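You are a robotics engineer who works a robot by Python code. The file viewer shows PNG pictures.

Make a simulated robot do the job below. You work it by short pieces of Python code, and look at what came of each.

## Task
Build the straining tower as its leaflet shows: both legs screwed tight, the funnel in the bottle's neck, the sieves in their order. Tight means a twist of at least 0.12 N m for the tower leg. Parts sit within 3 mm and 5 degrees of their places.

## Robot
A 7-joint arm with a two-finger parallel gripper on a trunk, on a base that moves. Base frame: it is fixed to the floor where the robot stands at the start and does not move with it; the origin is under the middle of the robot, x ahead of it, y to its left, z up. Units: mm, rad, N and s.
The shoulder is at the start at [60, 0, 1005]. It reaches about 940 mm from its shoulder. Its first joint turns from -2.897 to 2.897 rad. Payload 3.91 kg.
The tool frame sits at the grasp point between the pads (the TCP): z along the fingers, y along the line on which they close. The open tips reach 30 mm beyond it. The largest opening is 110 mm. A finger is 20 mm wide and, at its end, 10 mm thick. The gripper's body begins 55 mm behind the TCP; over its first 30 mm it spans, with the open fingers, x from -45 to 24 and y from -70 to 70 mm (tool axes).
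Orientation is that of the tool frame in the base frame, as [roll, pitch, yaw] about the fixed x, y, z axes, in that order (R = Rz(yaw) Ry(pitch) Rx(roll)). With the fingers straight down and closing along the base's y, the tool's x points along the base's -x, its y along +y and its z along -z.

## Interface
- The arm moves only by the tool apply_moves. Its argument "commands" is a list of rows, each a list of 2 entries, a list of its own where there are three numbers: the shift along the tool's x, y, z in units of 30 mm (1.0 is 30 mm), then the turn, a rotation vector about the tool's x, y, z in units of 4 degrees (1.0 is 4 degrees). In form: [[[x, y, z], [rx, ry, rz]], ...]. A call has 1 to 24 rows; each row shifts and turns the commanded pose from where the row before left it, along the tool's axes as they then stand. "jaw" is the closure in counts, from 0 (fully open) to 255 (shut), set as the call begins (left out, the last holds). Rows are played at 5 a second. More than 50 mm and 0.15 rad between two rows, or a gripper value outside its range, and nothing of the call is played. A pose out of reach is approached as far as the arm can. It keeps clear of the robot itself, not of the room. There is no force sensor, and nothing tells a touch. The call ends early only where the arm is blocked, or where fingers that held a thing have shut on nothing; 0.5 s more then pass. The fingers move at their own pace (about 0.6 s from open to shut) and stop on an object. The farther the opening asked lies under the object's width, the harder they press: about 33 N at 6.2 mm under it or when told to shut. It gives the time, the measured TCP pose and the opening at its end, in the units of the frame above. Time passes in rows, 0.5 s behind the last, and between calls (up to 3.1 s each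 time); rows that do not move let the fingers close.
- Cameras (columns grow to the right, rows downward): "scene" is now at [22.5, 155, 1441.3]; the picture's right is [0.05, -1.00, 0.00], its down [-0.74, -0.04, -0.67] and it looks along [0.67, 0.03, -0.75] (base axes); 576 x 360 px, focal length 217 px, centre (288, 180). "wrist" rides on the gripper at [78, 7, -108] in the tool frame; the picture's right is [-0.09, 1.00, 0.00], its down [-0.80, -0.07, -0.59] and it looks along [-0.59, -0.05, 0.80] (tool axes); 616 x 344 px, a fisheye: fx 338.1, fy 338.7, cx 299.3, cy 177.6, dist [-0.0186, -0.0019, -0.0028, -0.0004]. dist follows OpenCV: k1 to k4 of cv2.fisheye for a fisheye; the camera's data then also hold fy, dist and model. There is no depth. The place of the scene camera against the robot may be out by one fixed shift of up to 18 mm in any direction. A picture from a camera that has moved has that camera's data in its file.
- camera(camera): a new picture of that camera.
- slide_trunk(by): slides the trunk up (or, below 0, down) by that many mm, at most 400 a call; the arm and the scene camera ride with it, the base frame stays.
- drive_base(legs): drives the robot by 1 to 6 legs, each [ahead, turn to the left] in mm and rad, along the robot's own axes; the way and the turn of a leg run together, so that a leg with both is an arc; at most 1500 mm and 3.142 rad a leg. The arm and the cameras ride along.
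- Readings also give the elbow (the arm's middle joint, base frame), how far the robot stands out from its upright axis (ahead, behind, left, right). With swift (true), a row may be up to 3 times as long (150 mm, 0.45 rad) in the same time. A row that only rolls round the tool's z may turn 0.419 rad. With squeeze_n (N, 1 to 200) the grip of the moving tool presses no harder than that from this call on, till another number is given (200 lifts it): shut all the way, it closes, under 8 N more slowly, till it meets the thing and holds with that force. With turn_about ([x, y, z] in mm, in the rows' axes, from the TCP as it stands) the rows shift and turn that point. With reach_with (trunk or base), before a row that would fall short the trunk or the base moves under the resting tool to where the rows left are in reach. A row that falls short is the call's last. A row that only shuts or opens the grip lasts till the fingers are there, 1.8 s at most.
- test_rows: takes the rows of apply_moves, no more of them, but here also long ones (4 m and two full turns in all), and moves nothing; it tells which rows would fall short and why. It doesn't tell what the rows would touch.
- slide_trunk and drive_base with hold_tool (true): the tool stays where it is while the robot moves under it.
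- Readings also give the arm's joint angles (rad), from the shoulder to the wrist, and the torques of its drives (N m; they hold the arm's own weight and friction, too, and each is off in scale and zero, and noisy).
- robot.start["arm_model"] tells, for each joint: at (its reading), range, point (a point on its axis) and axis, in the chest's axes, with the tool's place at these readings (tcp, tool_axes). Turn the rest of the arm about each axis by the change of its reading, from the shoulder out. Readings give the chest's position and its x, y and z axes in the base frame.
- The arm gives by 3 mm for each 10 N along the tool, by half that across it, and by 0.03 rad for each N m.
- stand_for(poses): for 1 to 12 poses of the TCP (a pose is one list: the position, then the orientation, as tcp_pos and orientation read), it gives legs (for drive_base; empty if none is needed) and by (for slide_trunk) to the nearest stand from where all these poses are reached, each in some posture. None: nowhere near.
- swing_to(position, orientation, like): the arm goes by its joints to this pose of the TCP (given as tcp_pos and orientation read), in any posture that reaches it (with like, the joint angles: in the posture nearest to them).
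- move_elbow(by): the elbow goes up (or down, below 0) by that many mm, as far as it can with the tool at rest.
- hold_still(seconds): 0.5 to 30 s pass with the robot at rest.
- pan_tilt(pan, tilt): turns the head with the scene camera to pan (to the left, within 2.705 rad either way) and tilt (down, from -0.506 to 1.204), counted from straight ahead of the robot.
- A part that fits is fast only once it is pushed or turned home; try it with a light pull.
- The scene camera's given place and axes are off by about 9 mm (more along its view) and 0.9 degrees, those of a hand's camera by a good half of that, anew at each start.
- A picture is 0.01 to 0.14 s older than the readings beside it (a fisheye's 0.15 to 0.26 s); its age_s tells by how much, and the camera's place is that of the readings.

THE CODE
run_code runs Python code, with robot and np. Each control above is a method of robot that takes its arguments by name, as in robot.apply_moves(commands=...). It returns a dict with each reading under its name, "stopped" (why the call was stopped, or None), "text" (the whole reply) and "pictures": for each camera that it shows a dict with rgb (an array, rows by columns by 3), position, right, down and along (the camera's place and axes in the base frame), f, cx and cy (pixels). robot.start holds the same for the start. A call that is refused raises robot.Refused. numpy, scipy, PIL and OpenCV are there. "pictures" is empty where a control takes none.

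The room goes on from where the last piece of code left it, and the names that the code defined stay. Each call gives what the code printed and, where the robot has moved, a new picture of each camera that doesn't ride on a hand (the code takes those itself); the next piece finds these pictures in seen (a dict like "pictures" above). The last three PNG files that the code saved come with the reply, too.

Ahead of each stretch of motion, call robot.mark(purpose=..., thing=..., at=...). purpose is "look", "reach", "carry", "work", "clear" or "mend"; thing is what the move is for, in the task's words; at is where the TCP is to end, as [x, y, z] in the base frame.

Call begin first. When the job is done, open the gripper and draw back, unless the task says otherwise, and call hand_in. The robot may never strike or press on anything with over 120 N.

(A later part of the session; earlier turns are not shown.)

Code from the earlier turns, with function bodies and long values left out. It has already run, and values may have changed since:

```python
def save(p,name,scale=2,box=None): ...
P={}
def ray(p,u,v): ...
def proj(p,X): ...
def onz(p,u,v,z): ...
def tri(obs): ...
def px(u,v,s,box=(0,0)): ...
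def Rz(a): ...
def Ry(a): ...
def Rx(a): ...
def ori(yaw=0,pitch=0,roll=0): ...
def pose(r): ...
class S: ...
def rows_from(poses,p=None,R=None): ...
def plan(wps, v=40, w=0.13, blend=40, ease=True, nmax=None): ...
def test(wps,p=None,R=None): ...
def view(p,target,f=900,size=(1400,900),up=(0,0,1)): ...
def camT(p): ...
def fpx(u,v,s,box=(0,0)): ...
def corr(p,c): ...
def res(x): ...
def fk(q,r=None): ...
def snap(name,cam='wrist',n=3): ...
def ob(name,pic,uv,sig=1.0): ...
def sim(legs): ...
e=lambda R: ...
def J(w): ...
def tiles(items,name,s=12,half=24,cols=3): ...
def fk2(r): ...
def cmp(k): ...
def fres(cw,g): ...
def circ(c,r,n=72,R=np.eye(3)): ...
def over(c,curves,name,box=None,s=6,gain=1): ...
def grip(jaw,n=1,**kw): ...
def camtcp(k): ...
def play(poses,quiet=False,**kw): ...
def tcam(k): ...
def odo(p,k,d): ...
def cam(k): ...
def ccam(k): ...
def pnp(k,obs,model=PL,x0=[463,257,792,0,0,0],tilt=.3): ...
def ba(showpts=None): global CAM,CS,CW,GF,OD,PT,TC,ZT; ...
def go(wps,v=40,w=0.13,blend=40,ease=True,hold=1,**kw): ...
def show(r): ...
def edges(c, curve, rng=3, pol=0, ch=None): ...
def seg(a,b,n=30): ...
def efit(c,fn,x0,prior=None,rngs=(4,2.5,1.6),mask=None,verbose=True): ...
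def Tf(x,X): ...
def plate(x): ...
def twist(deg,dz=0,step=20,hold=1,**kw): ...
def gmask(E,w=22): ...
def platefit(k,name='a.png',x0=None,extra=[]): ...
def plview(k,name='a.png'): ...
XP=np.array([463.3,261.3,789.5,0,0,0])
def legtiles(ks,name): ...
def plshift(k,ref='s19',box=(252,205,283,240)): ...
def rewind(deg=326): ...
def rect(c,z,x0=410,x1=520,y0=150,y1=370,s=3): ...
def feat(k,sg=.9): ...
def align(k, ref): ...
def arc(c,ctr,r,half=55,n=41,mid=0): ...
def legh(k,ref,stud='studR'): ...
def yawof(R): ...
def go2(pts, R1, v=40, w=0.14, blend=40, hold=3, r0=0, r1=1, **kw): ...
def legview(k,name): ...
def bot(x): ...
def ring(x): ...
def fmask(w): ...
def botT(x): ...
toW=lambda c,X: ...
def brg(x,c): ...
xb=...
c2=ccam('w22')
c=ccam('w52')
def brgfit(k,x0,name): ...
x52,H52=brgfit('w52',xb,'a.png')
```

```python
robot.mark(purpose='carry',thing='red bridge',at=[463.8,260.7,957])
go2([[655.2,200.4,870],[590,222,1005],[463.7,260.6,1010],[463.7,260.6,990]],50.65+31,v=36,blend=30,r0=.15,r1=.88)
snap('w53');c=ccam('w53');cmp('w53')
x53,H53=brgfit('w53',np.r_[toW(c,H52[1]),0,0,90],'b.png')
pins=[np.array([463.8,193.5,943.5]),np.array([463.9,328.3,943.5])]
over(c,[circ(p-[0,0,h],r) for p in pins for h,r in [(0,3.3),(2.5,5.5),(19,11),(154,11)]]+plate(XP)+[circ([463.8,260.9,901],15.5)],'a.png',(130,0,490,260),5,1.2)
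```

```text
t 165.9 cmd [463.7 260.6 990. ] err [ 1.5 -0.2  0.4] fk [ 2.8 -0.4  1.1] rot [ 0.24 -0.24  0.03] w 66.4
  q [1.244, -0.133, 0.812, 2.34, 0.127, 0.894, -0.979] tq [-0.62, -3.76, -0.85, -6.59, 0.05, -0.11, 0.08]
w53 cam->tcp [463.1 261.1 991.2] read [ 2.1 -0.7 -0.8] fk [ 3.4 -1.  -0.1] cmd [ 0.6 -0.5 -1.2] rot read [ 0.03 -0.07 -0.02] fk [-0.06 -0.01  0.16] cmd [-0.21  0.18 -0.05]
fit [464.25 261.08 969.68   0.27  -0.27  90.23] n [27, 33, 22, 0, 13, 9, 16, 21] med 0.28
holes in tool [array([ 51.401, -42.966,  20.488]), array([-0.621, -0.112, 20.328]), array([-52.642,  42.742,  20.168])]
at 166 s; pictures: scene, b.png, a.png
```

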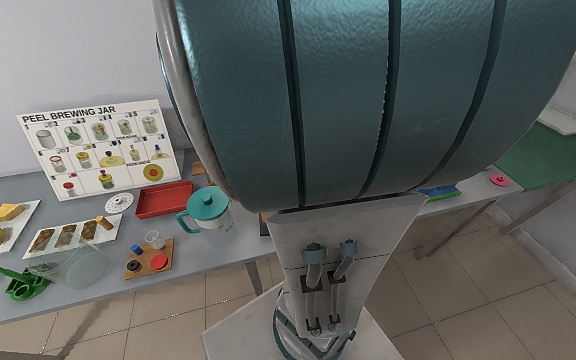

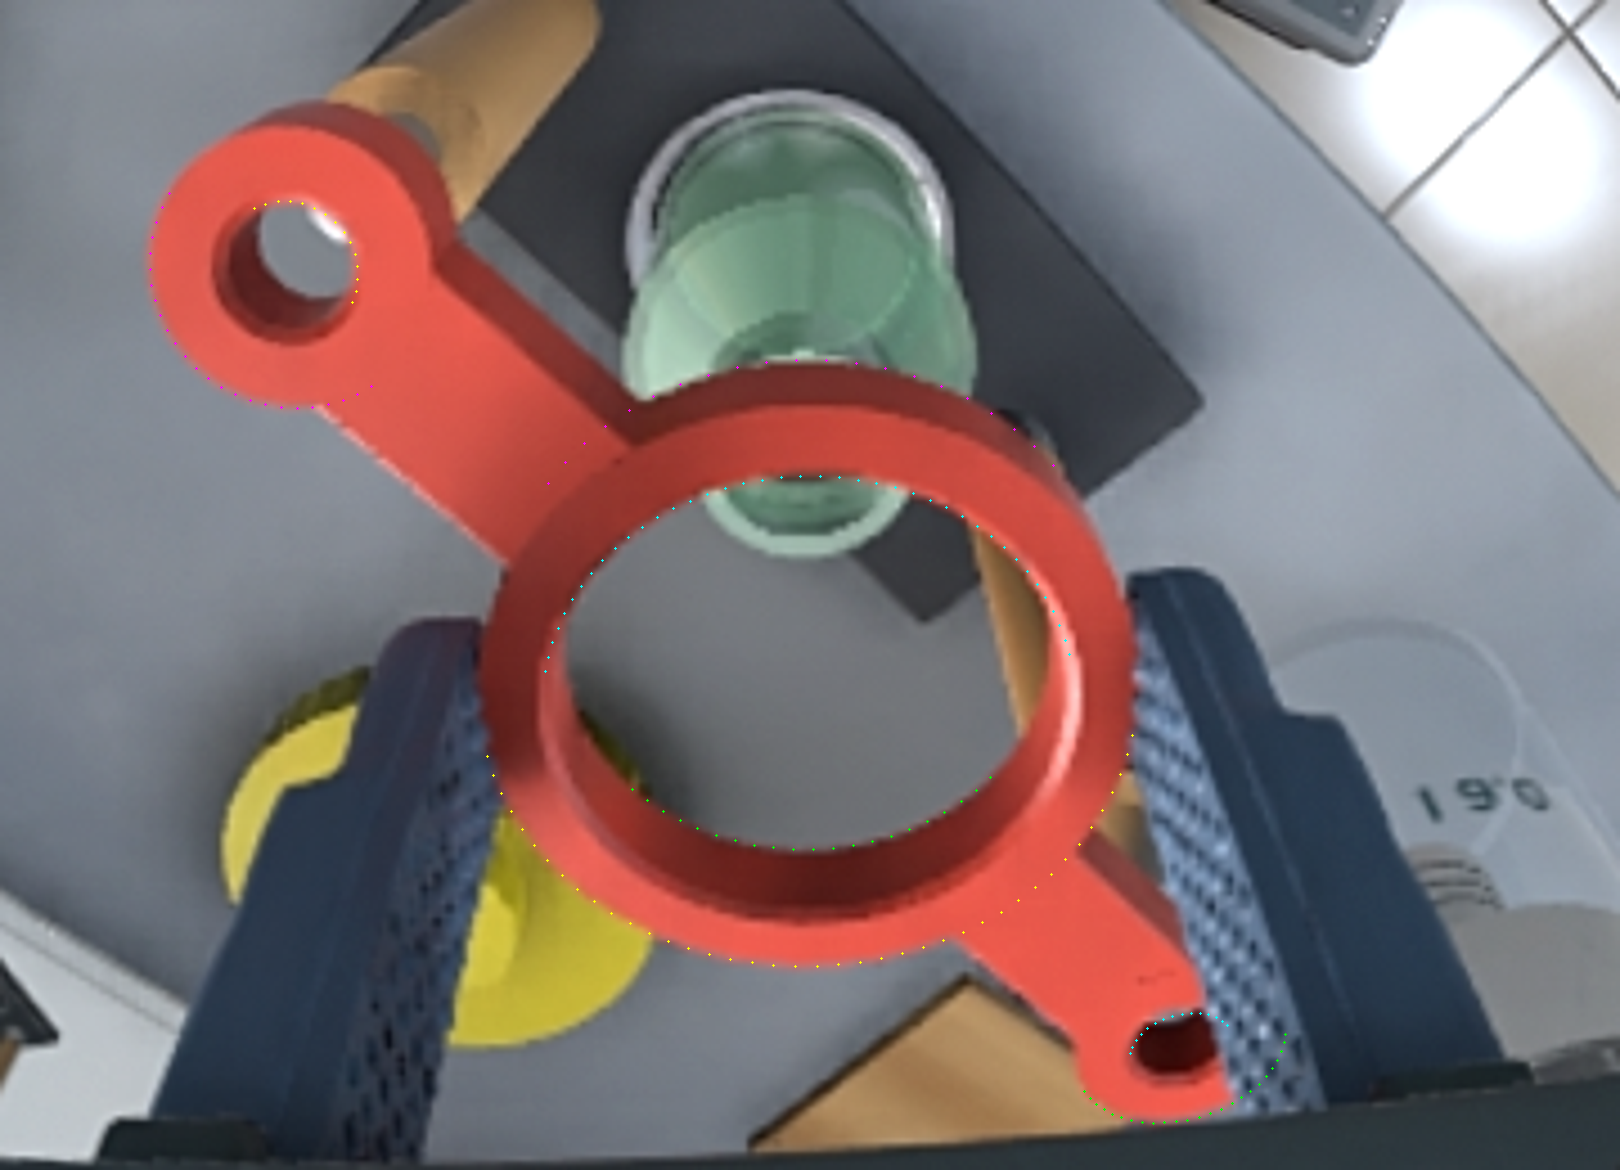

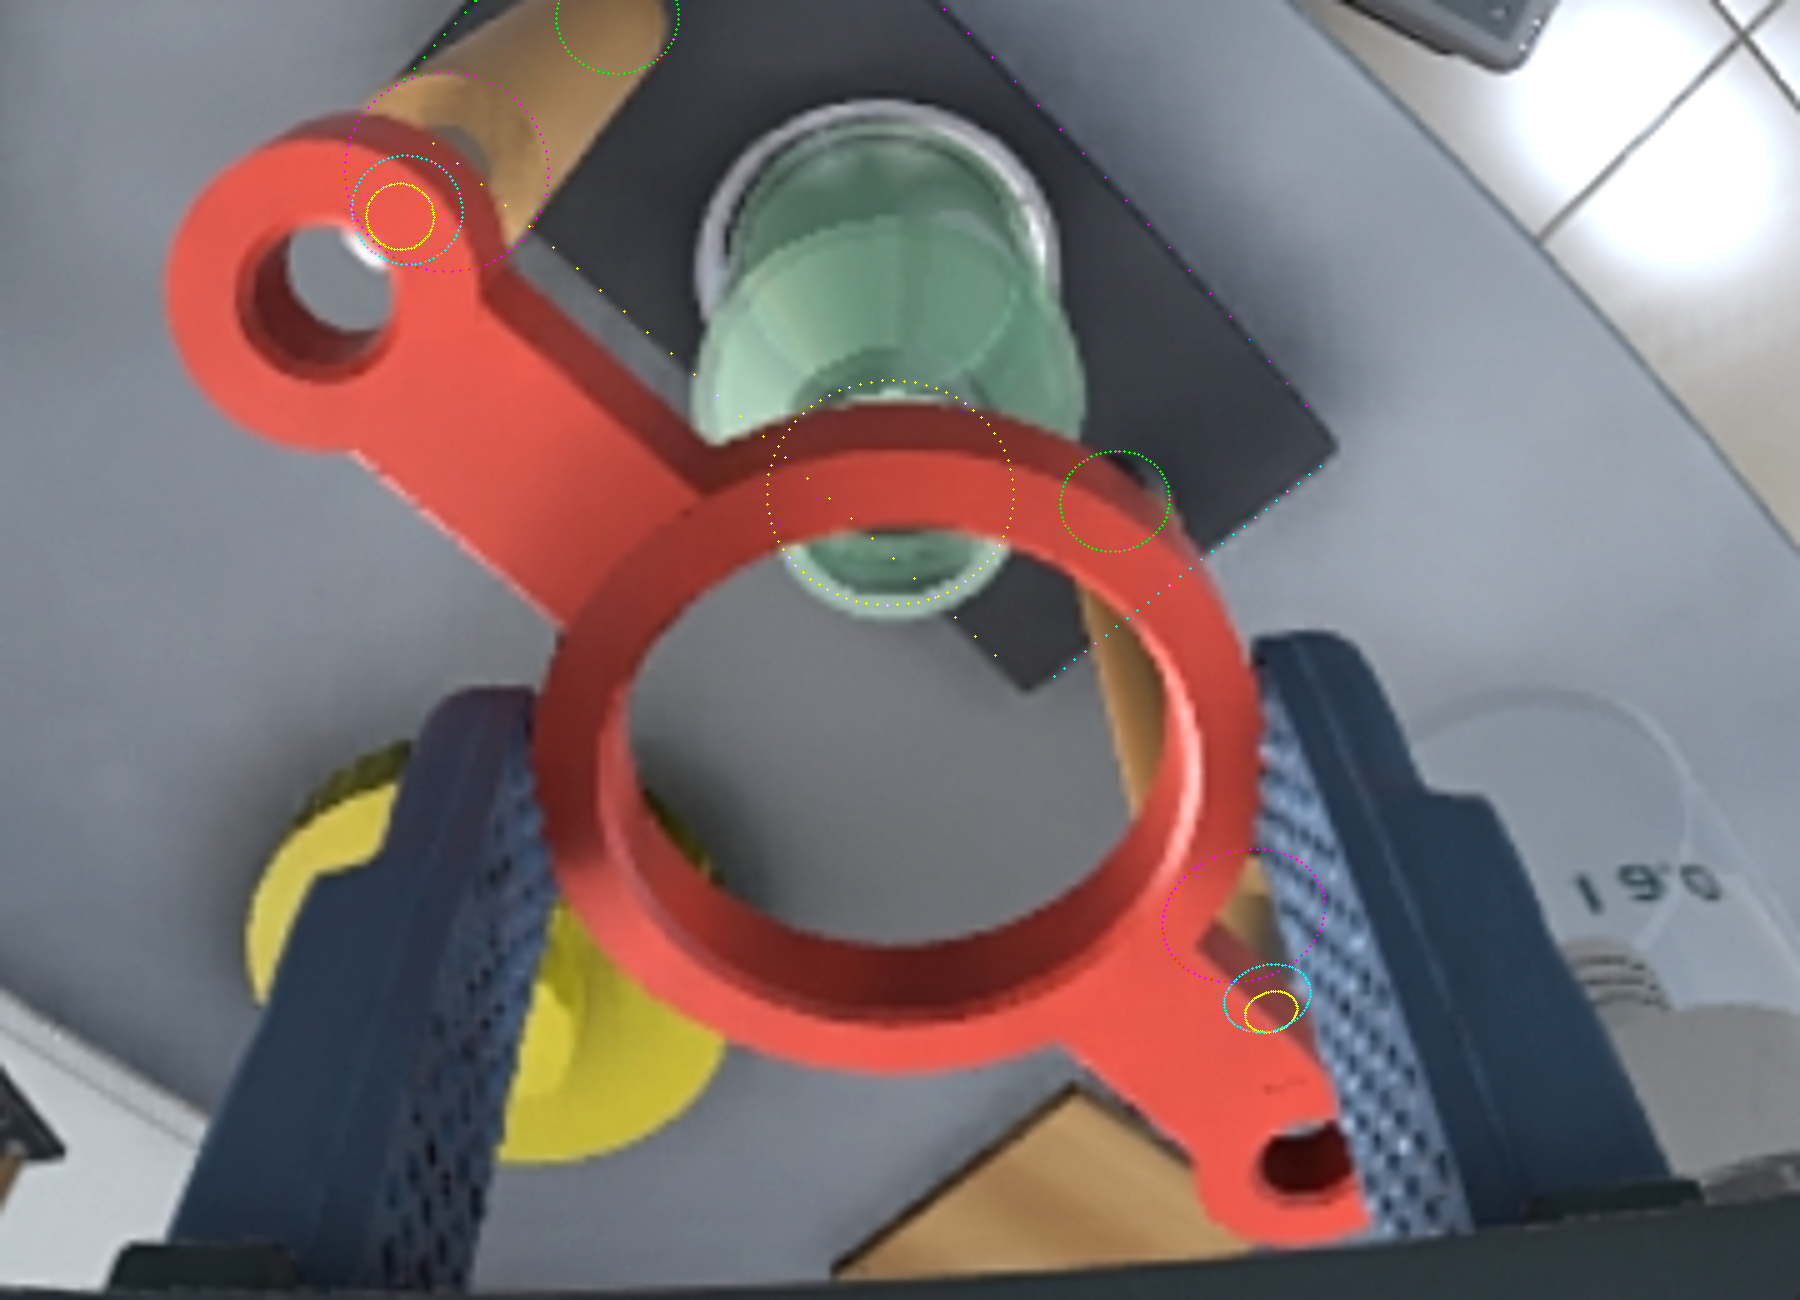

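```python
play([(np.array([464.0,260.5,z]),S.R) for z in [985,980,976.5,973,969,965,961,958,955.5,955.5,955.5,955.5]])
snap('w54');c=ccam('w54')
x54,H54=brgfit('w54',np.r_[toW(c,H52[1]),0,0,90],'b.png')
```

```text
t 168.4 cmd [464.  260.5 955.5] err [-0.9 -0.1  2.9] fk [ 3.1 -0.7  3.8] rot [ 0.32 -0.15  0.03] w 66.4
  q [1.234, -0.042, 0.84, 2.388, 0.051, 0.78, -0.888] tq [0.0, -3.24, -0.43, -4.28, 0.13, -0.34, -0.01]
fit [464.29 261.04 935.34  -0.67   0.68  89.34] n [27, 34, 21, 0, 15, 9, 16, 21] med 0.27
holes in tool [array([ 52.109, -42.038,  18.803]), array([-0.489,  0.086, 20.163]), array([-53.086,  42.21 ,  21.522])]
at 168 s; pictures: scene, b.png
```

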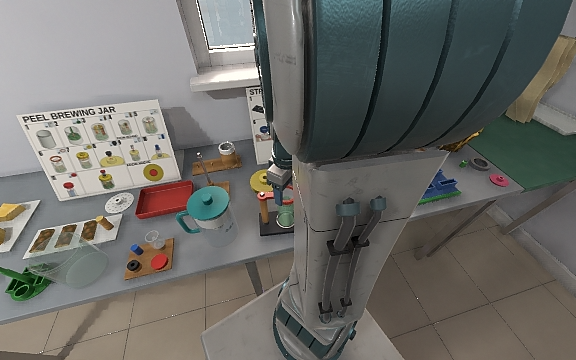

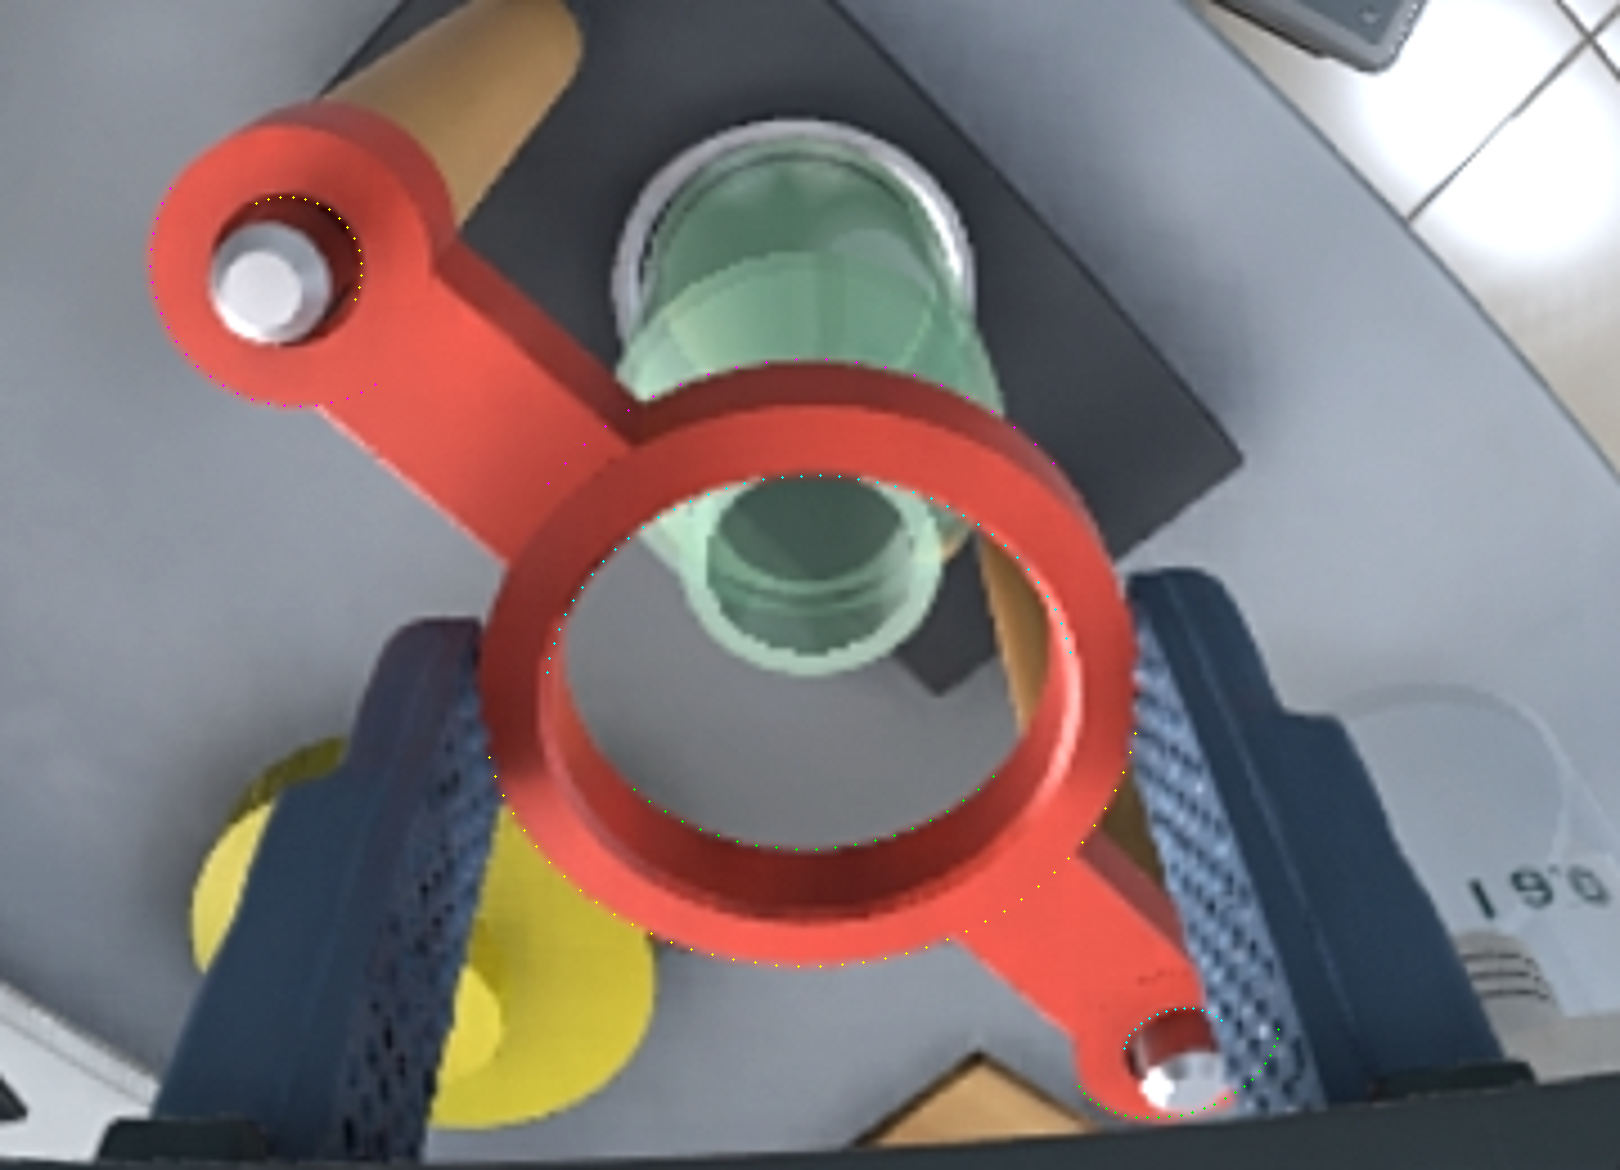

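```python
robot.mark(purpose='clear',thing='red bridge',at=[464,260.5,1000])
play([(S.p+[0,0,2.5],S.R)]*2,jaw=J(80))
robot.mark(purpose='reach',thing='funnel',at=[784.6,464,878])
go2([[464,260.5,1003],[560,305,1000],[784.3,464,930]],20-yawof(S.R),blend=22,r0=.2)
snap('w55');c=ccam('w55');cmp('w55')
def rim(x,c): return [arc(c,x[:3],x[3],100,51,180),arc(c,x[:3],x[4],80,41,0),arc(c,x[:3]-[0,0,x[5]],x[3],70,31,0)]
xf=efit(c,lambda x:rim(x,c),[784.3,464,863.5,31,24.5,20],prior=lambda x:(x[2]-863.5)/1,mask=fmask(80),rngs=(5,3,2))
over(c,rim(xf,c),'a.png',(200,20,420,200),6,1.1)
```

```text
t 169.2 cmd [464.  260.5 958. ] err [-1.1  0.8  0.7] fk [ 3.1 -0.1  0.4] rot [-0.18 -0.04  0.15] w 79.4
  q [1.23, -0.04, 0.845, 2.389, 0.037, 0.777, -0.873] tq [0.0, -4.69, -0.27, -6.07, -0.01, -0.04, 0.07]
t 172.5 cmd [784.3 464.  930. ] err [-2.5  1.9  0.6] fk [0.9 1.3 0.3] rot [-0.14  0.13  0.37] w 79.4
  q [0.37, 0.946, 0.618, 1.049, -0.513, 1.286, 0.251] tq [0.61, -23.53, 3.86, -6.6, -0.01, -0.08, 0.09]
w55 cam->tcp [782.  466.8 930.2] read [-0.2 -0.9  0.4] fk [ 3.2 -1.5  0.1] cmd [ 2.3 -2.8 -0.2] rot read [-0.01  0.13  0.08] fk [0.06 0.01 0.04] cmd [ 0.14  0.   -0.3 ]
fit [787.15 460.4  863.5   30.44  24.62  18.46] n [51, 40, 31] med 0.19
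at 173 s; pictures: scene, a.png
```

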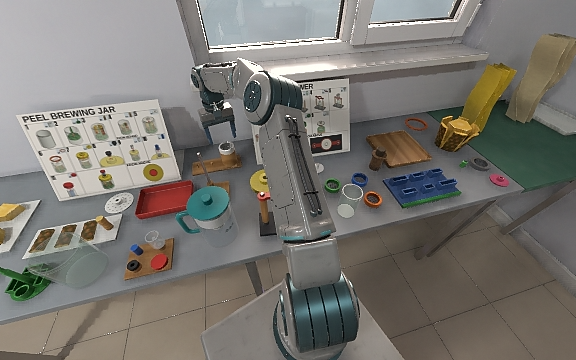

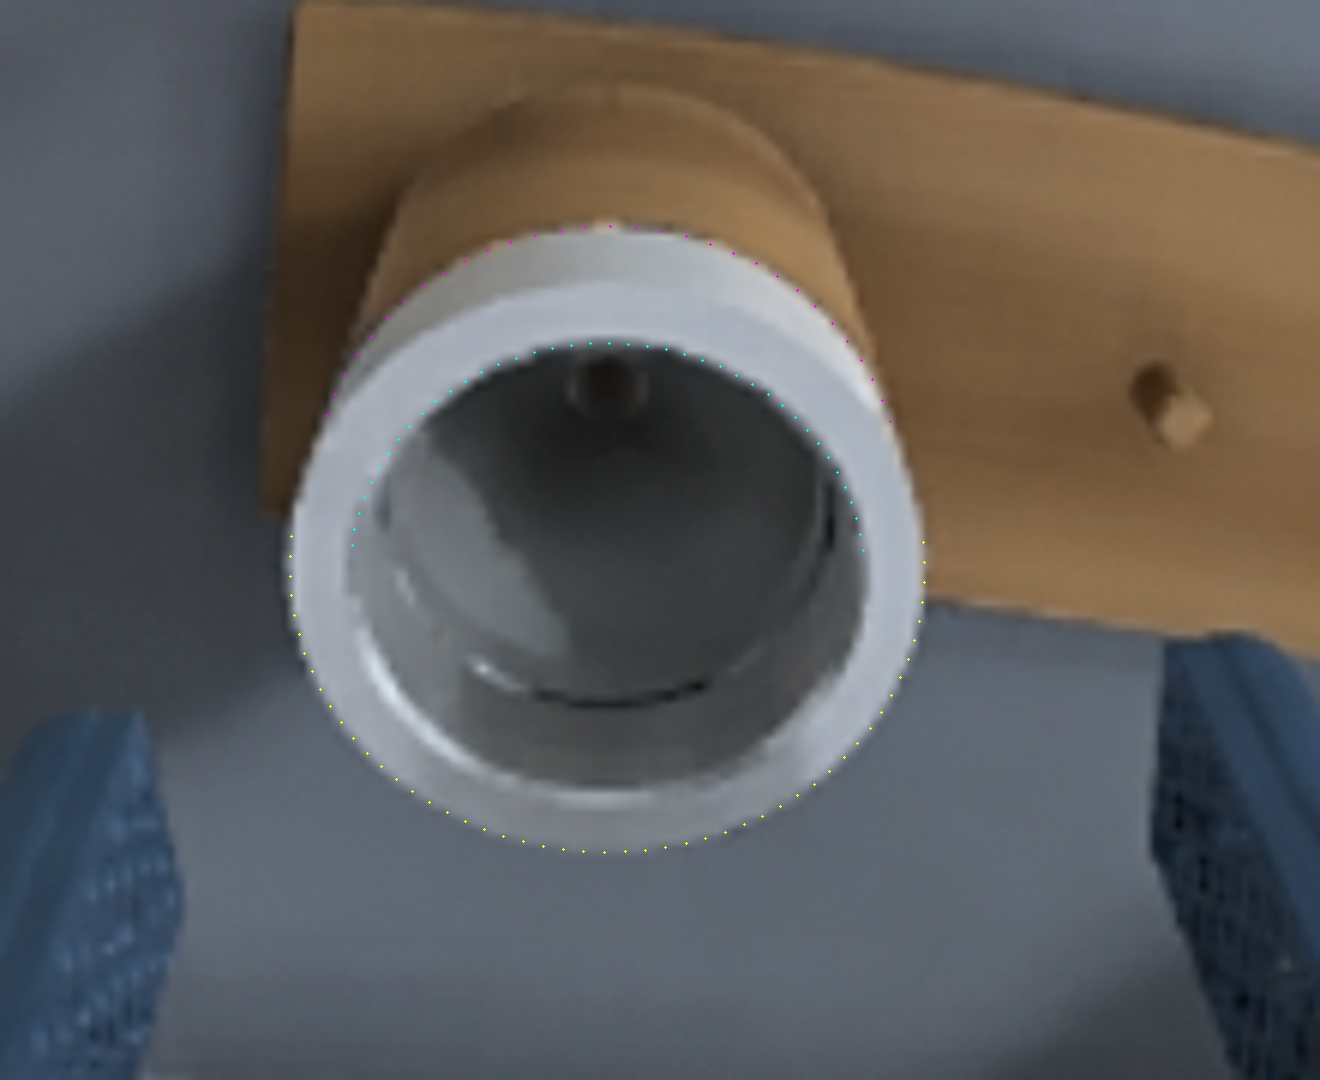

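```python
go([([786.6,461.0,905],S.R),([786.6,461.0,879],S.R)],v=18,blend=10,hold=3)
snap('w56');c=ccam('w56');cmp('w56')
xf2=efit(c,lambda x:rim(x,c),xf,prior=lambda x:(x[3]-30.5)/.1,mask=fmask(80),rngs=(5,3,2))
print('in tool',(xf2[:3]-c['t'])@c['R'])
over(c,rim(xf2,c),'a.png',(170,40,460,240),5,1.1)
```

```text
t 174.2 cmd [786.6 461.  879. ] err [-3.1  2.6  1.4] fk [ 0.9  1.4 -0.1] rot [-0.11  0.02  0.37] w 79.4
  q [0.384, 1.007, 0.62, 1.094, -0.557, 1.197, 0.274] tq [-0.07, -23.79, 3.9, -6.41, 0.03, 0.04, 0.02]
w56 cam->tcp [784.8 464.4 881.3] read [-1.3 -0.8 -0.9] fk [ 2.6 -2.1 -2.4] cmd [ 1.8 -3.4 -2.3] rot read [-0.11  0.18  0.05] fk [-0.08  0.17  0.03] cmd [-0.01  0.16 -0.32]
fit [788.01 460.81 863.95  30.5   24.89  18.09] n [30, 34, 31] med 0.22
in tool [-1.246 -0.653 15.055]
at 174 s; pictures: scene, a.png
```

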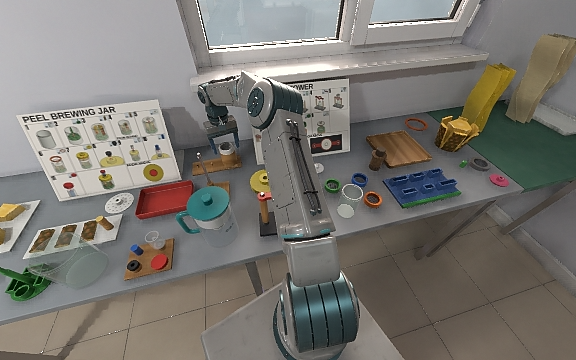

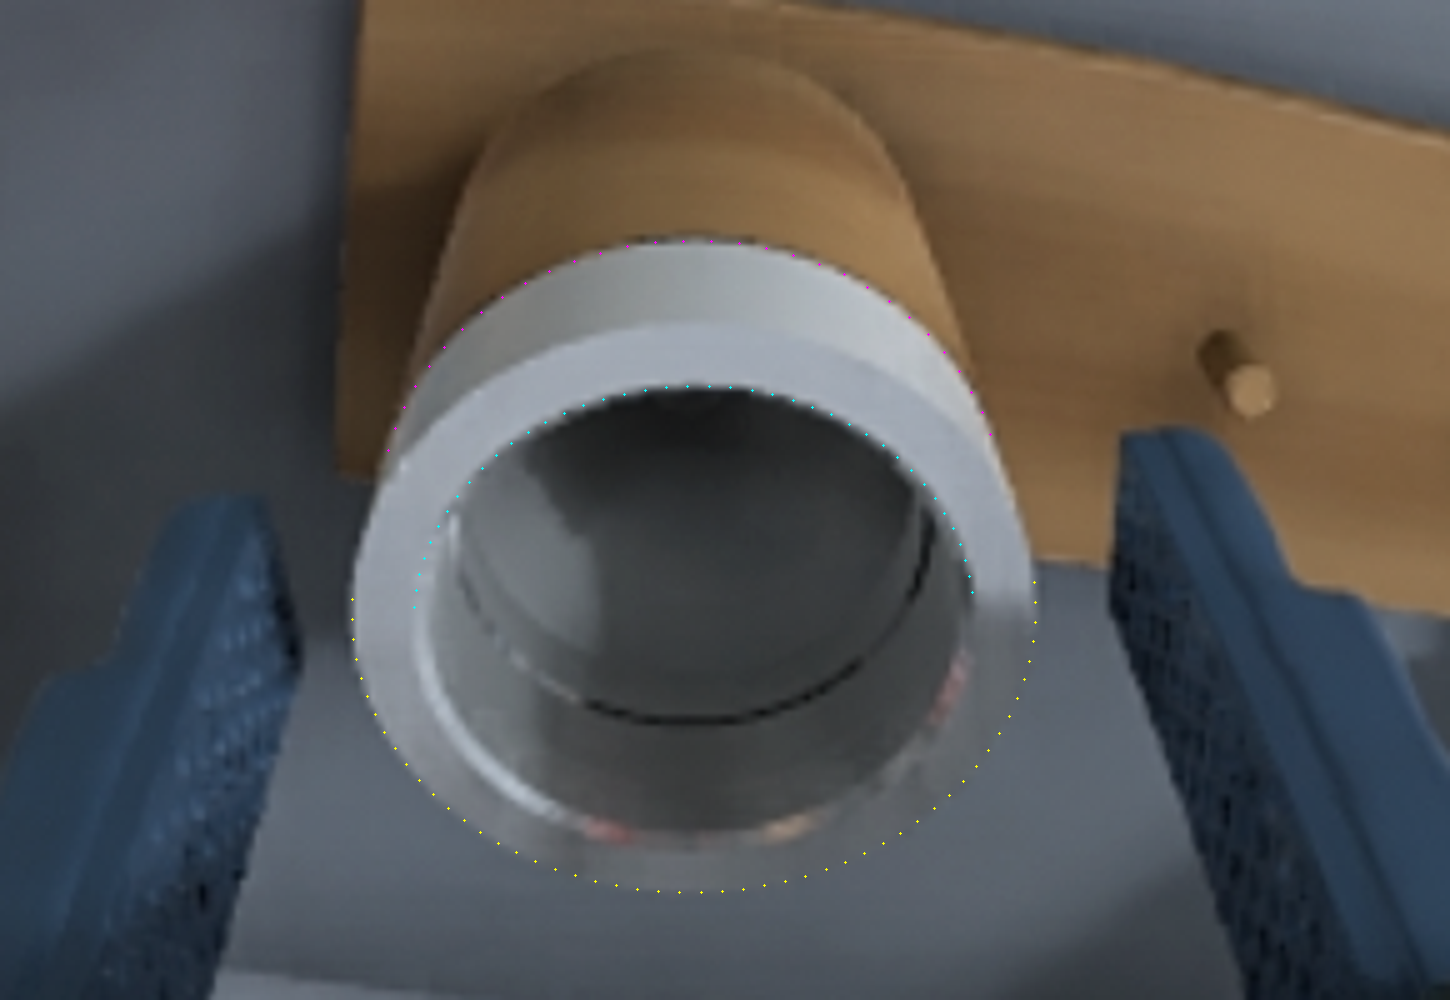

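```python
q=S.p+S.R@[-1.0,-.6,0]
play([(q,S.R)]*4,jaw=255);snap('w57')
assert 57<S.last['width']<63
robot.mark(purpose='carry',thing='funnel',at=[464.2,260.8,971])
go2([q+[0,0,105],[690,400,1062],[464.2,260.8,1068],[464.2,260.8,1046]],-20,v=32,blend=25,r0=.25,r1=.9)
snap('w58');c=ccam('w58');cmp('w58')
def rimfit(k,x0,w,r=30.5,rngs=(4,3,2)):
    c=ccam(k);x=efit(c,lambda x:rim(x,c),x0,prior=lambda x:(x[3]-r)/.05,mask=fmask(w),rngs=rngs);print(k,'in tool',((x[:3]-c['t'])@c['R']).round(2));return x
rimfit('w57',xf2,61);x58=rimfit('w58',np.r_[toW(c,[0,0,15]),xf2[3:]],61)
CB=np.array([464.3,260.9,937.8])
over(c,rim(x58,c)+[circ(CB,33.6),circ(CB,27),circ(CB+[0,67.4,0],13.4),circ(CB-[0,67.4,0],13.4),circ(CB-[0,0,36],15.5)],'a.png',(130,0,490,230),5,1.1)
```

```text
t 175.1 cmd [787.7 460.8 879. ] err [-2.   2.6  0.8] fk [ 0.4  1.8 -0.3] rot [-0.11  0.02  0.37] w 57.9
  q [0.382, 1.011, 0.62, 1.086, -0.557, 1.203, 0.271] tq [-0.26, -23.36, 3.61, -6.4, -0.05, -0.13, 0.08]
t 179.6 cmd [ 464.2  260.8 1046. ] err [-1.4  0.1  1.6] fk [ 1.7 -0.7  1.2] rot [0.03 0.   0.15] w 57.9
  q [1.002, -0.199, 0.552, 2.234, 0.117, 1.082, -0.093] tq [0.19, -3.34, -1.24, -7.24, -0.01, 0.01, 0.01]
w58 cam->tcp [ 463.4  261.4 1046.6] read [-0.6 -0.5  1. ] fk [ 2.5 -1.3  0.7] cmd [ 0.8 -0.6 -0.6] rot read [-0.02 -0.1  -0.15] fk [-0.07 -0.01 -0.1 ] cmd [-0.06 -0.1  -0.3 ]
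fit [788.34 460.9  863.55  30.5   24.87  18.53] n [24, 37, 31] med 0.15
w57 in tool [-0.63 -0.08 15.45]
fit [ 463.97  260.72 1031.41   30.5    23.78   17.26] n [36, 41, 31] med 0.21
w58 in tool [ 0.21 -0.09 14.59]
at 180 s; pictures: scene, a.png
```

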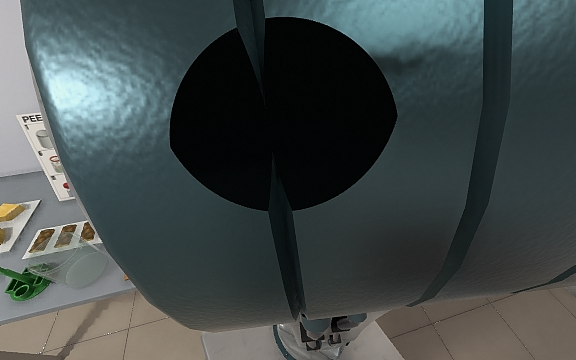

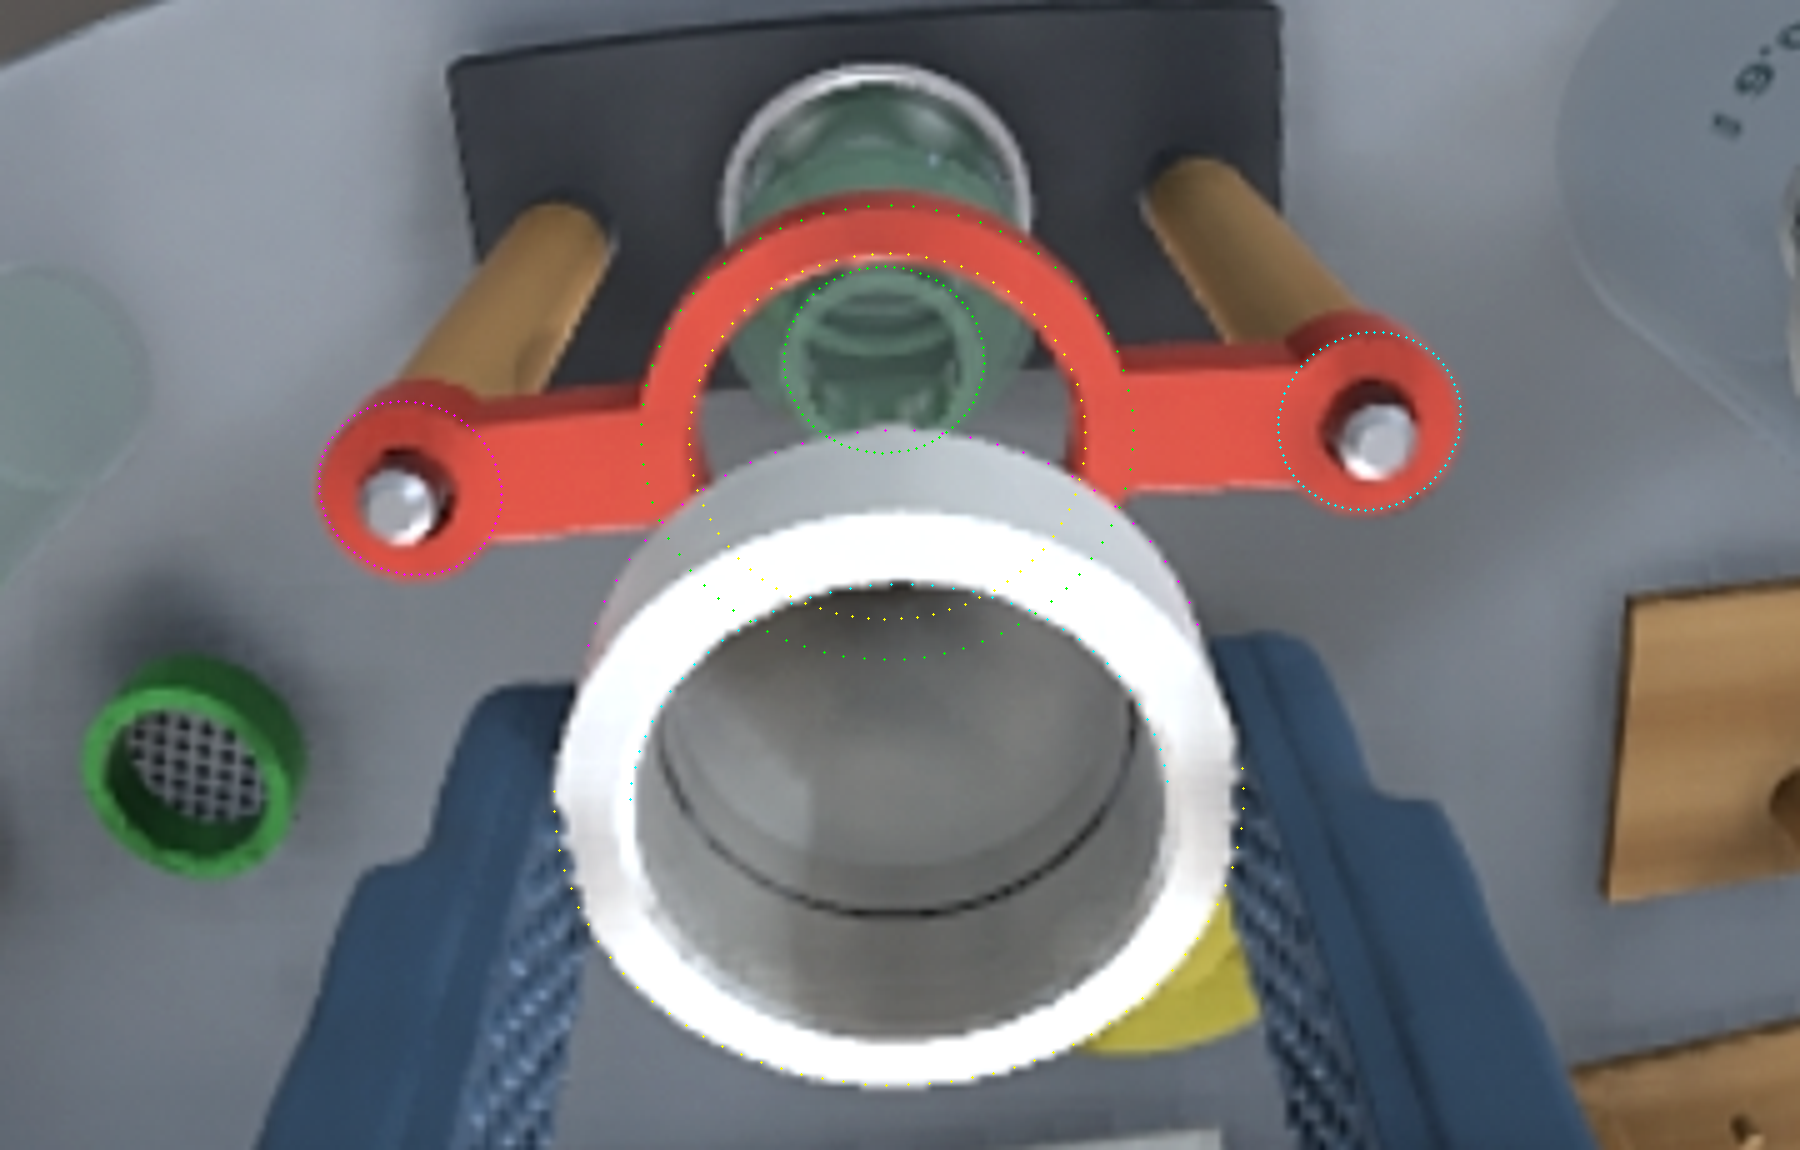

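```python
print(S.last['elbow'],P['s51']['position'])
go([([465.3,260.7,1020],S.R),([465.3,260.7,982],S.R)],v=16,blend=10,hold=3)
snap('w59');c=ccam('w59');cmp('w59')
x59=rimfit('w59',np.r_[toW(c,[1,0,13]),30,24,18],61,r=30)
def brvis(x,c):
    T=lambda X:Tf(np.r_[x[:3],0,0,x[3]],X);a,b=T([0,-67.4,0]),T([0,67.4,0])
    return [arc(c,a,13.4,80,25,180),arc(c,b,13.4,80,25,180),arc(c,a,6.9,60,15,0),arc(c,b,6.9,60,15,0)]
def brfit(k,w=61):
    c=ccam(k);return efit(c,lambda x:brvis(x,c),np.r_[CB,0],mask=fmask(w),rngs=(4,3,2))
brfit('w58');xq=brfit('w59')
over(c,rim(x59,c)+brvis(xq,c)+[arc(c,xq[:3],33.6,80),arc(c,xq[:3]-[0,0,13.1],33.6,80)],'a.png',(100,20,520,250),4.4,1.0)
```

```text
[140.9, 284.8, 1382.7] [  77.1  313.6 1443.9]
t 181.5 cmd [465.3 260.7 982. ] err [-0.1  1.3  1.3] fk [ 1.9 -0.6  1.2] rot [0.03 0.   0.15] w 57.9
  q [0.983, -0.086, 0.583, 2.349, 0.061, 0.866, -0.021] tq [0.05, -5.29, -0.78, -6.7, 0.0, 0.05, 0.0]
w59 cam->tcp [464.1 261.5 983. ] read [1.1 0.5 0.3] fk [ 3.1 -1.4  0.1] cmd [ 1.2 -0.8 -1. ] rot read [0.06 0.01 0.02] fk [-0.01  0.05  0.12] cmd [ 0.03  0.01 -0.13]
fit [463.78 260.67 969.35  30.    23.45  17.27] n [36, 41, 29] med 0.2
w59 in tool [ 1.52 -0.03 12.65]
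fit [464.69 260.74 938.09   0.05] n [25, 25, 15, 15] med 0.19
fit [464.3  260.99 938.27  -0.01] n [19, 21, 15, 15] med 0.22
at 182 s; pictures: scene, a.png
```

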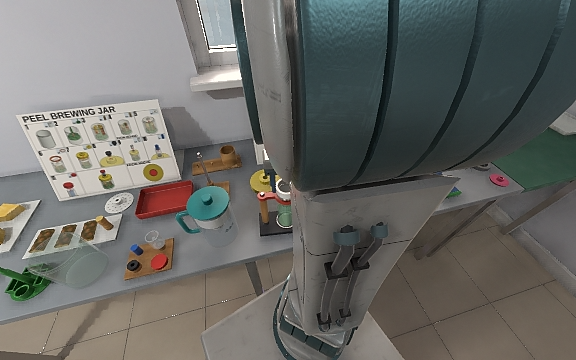

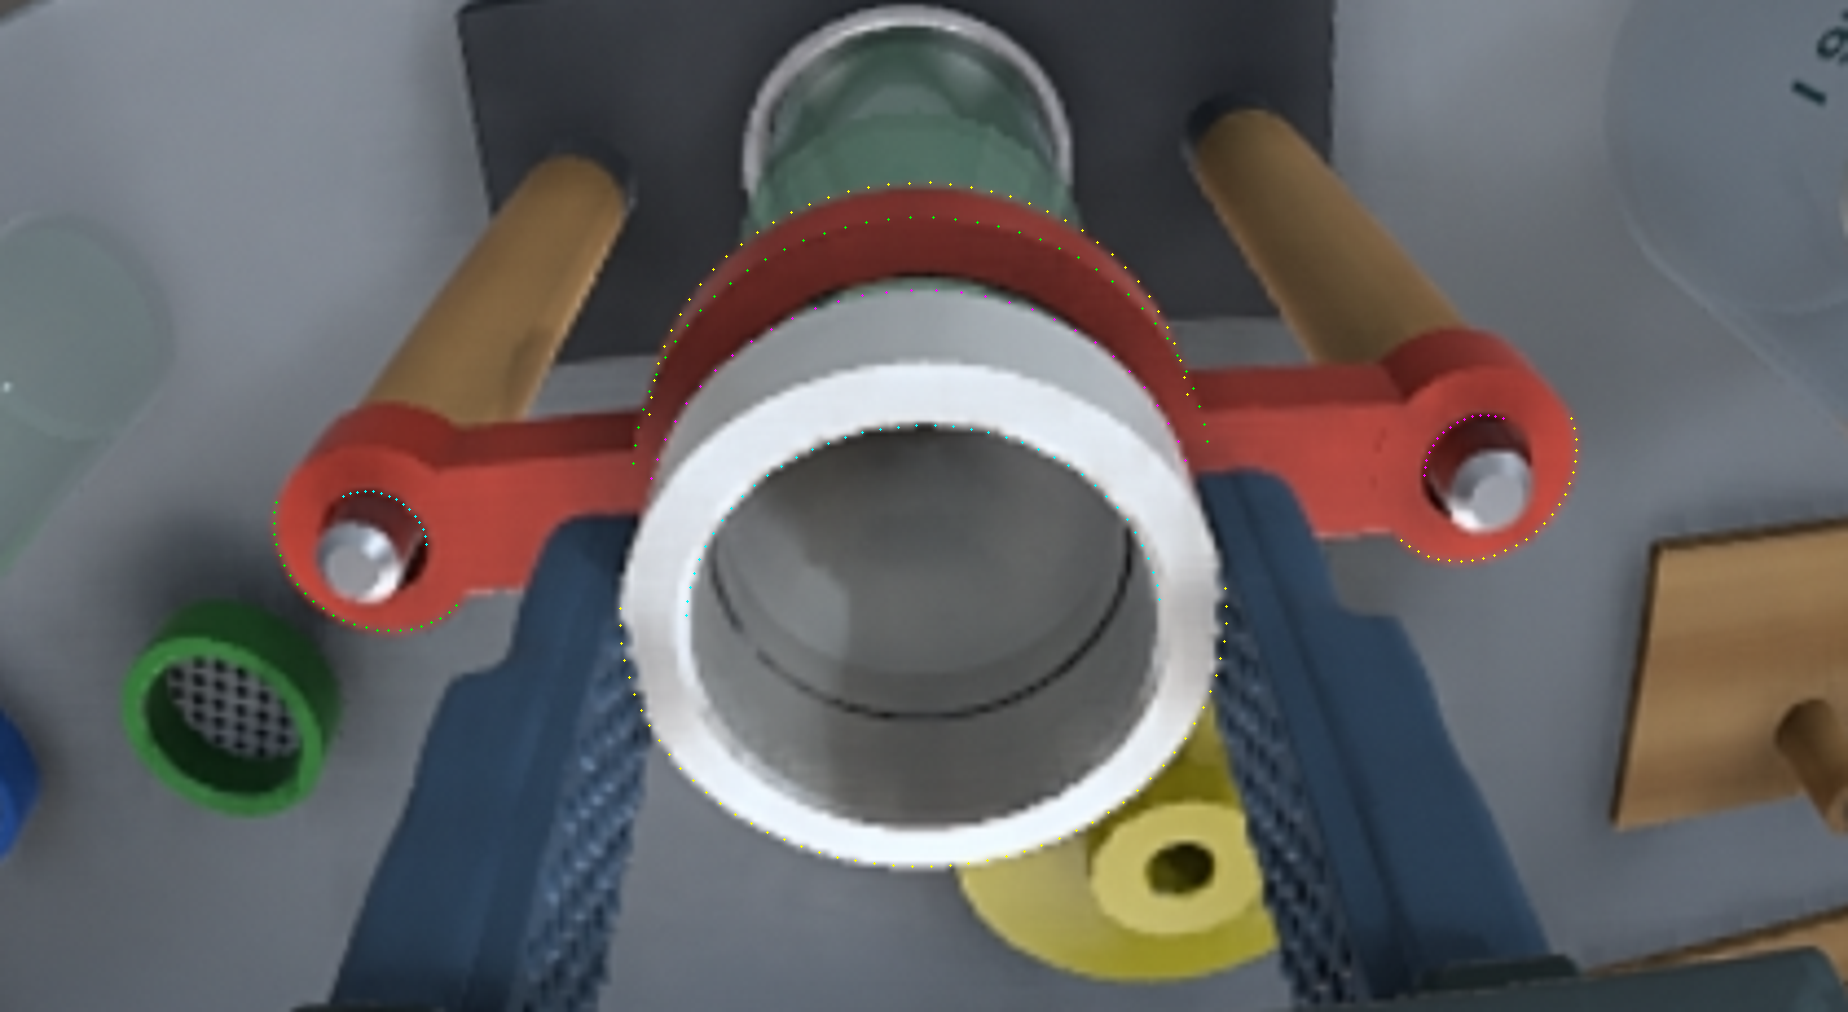

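```python
play([(np.array([465.4,260.9,z]),S.R) for z in [978.5,975,972,969.5,968,968,968,968]])
snap('w60');c=ccam('w60');cmp('w60')
x60=rimfit('w60',np.r_[toW(c,[1,0,13]),30,24,18],61,r=30);xq=brfit('w60')
over(c,rim(x60,c)+brvis(xq,c)+[arc(c,xq[:3],33.6,80),arc(c,xq[:3]-[0,0,13.1],33.6,80)],'a.png',(100,20,520,250),4.4,1.0)
```

```text
t 183.2 cmd [465.4 260.9 968. ] err [-1.   0.9  0.7] fk [ 2.3 -1.   1.2] rot [-0.03 -0.    0.15] w 57.9
  q [0.977, -0.054, 0.588, 2.37, 0.038, 0.817, 0.005] tq [-0.23, -5.32, -0.43, -6.22, 0.06, 0.03, 0.04]
w60 cam->tcp [463.8 261.5 969. ] read [ 0.6  0.3 -0.3] fk [ 3.9 -1.6  0.2] cmd [ 1.6 -0.6 -1. ] rot read [ 0.08 -0.02 -0.05] fk [-0.   -0.02  0.02] cmd [ 0.11 -0.02 -0.2 ]
fit [463.79 260.84 955.46  30.    23.43  16.84] n [36, 41, 31] med 0.19
w60 in tool [ 1.61 -0.03 12.54]
fit [464.16 260.95 938.01   0.03] n [19, 20, 15, 15] med 0.2
at 183 s; pictures: scene, a.png
```

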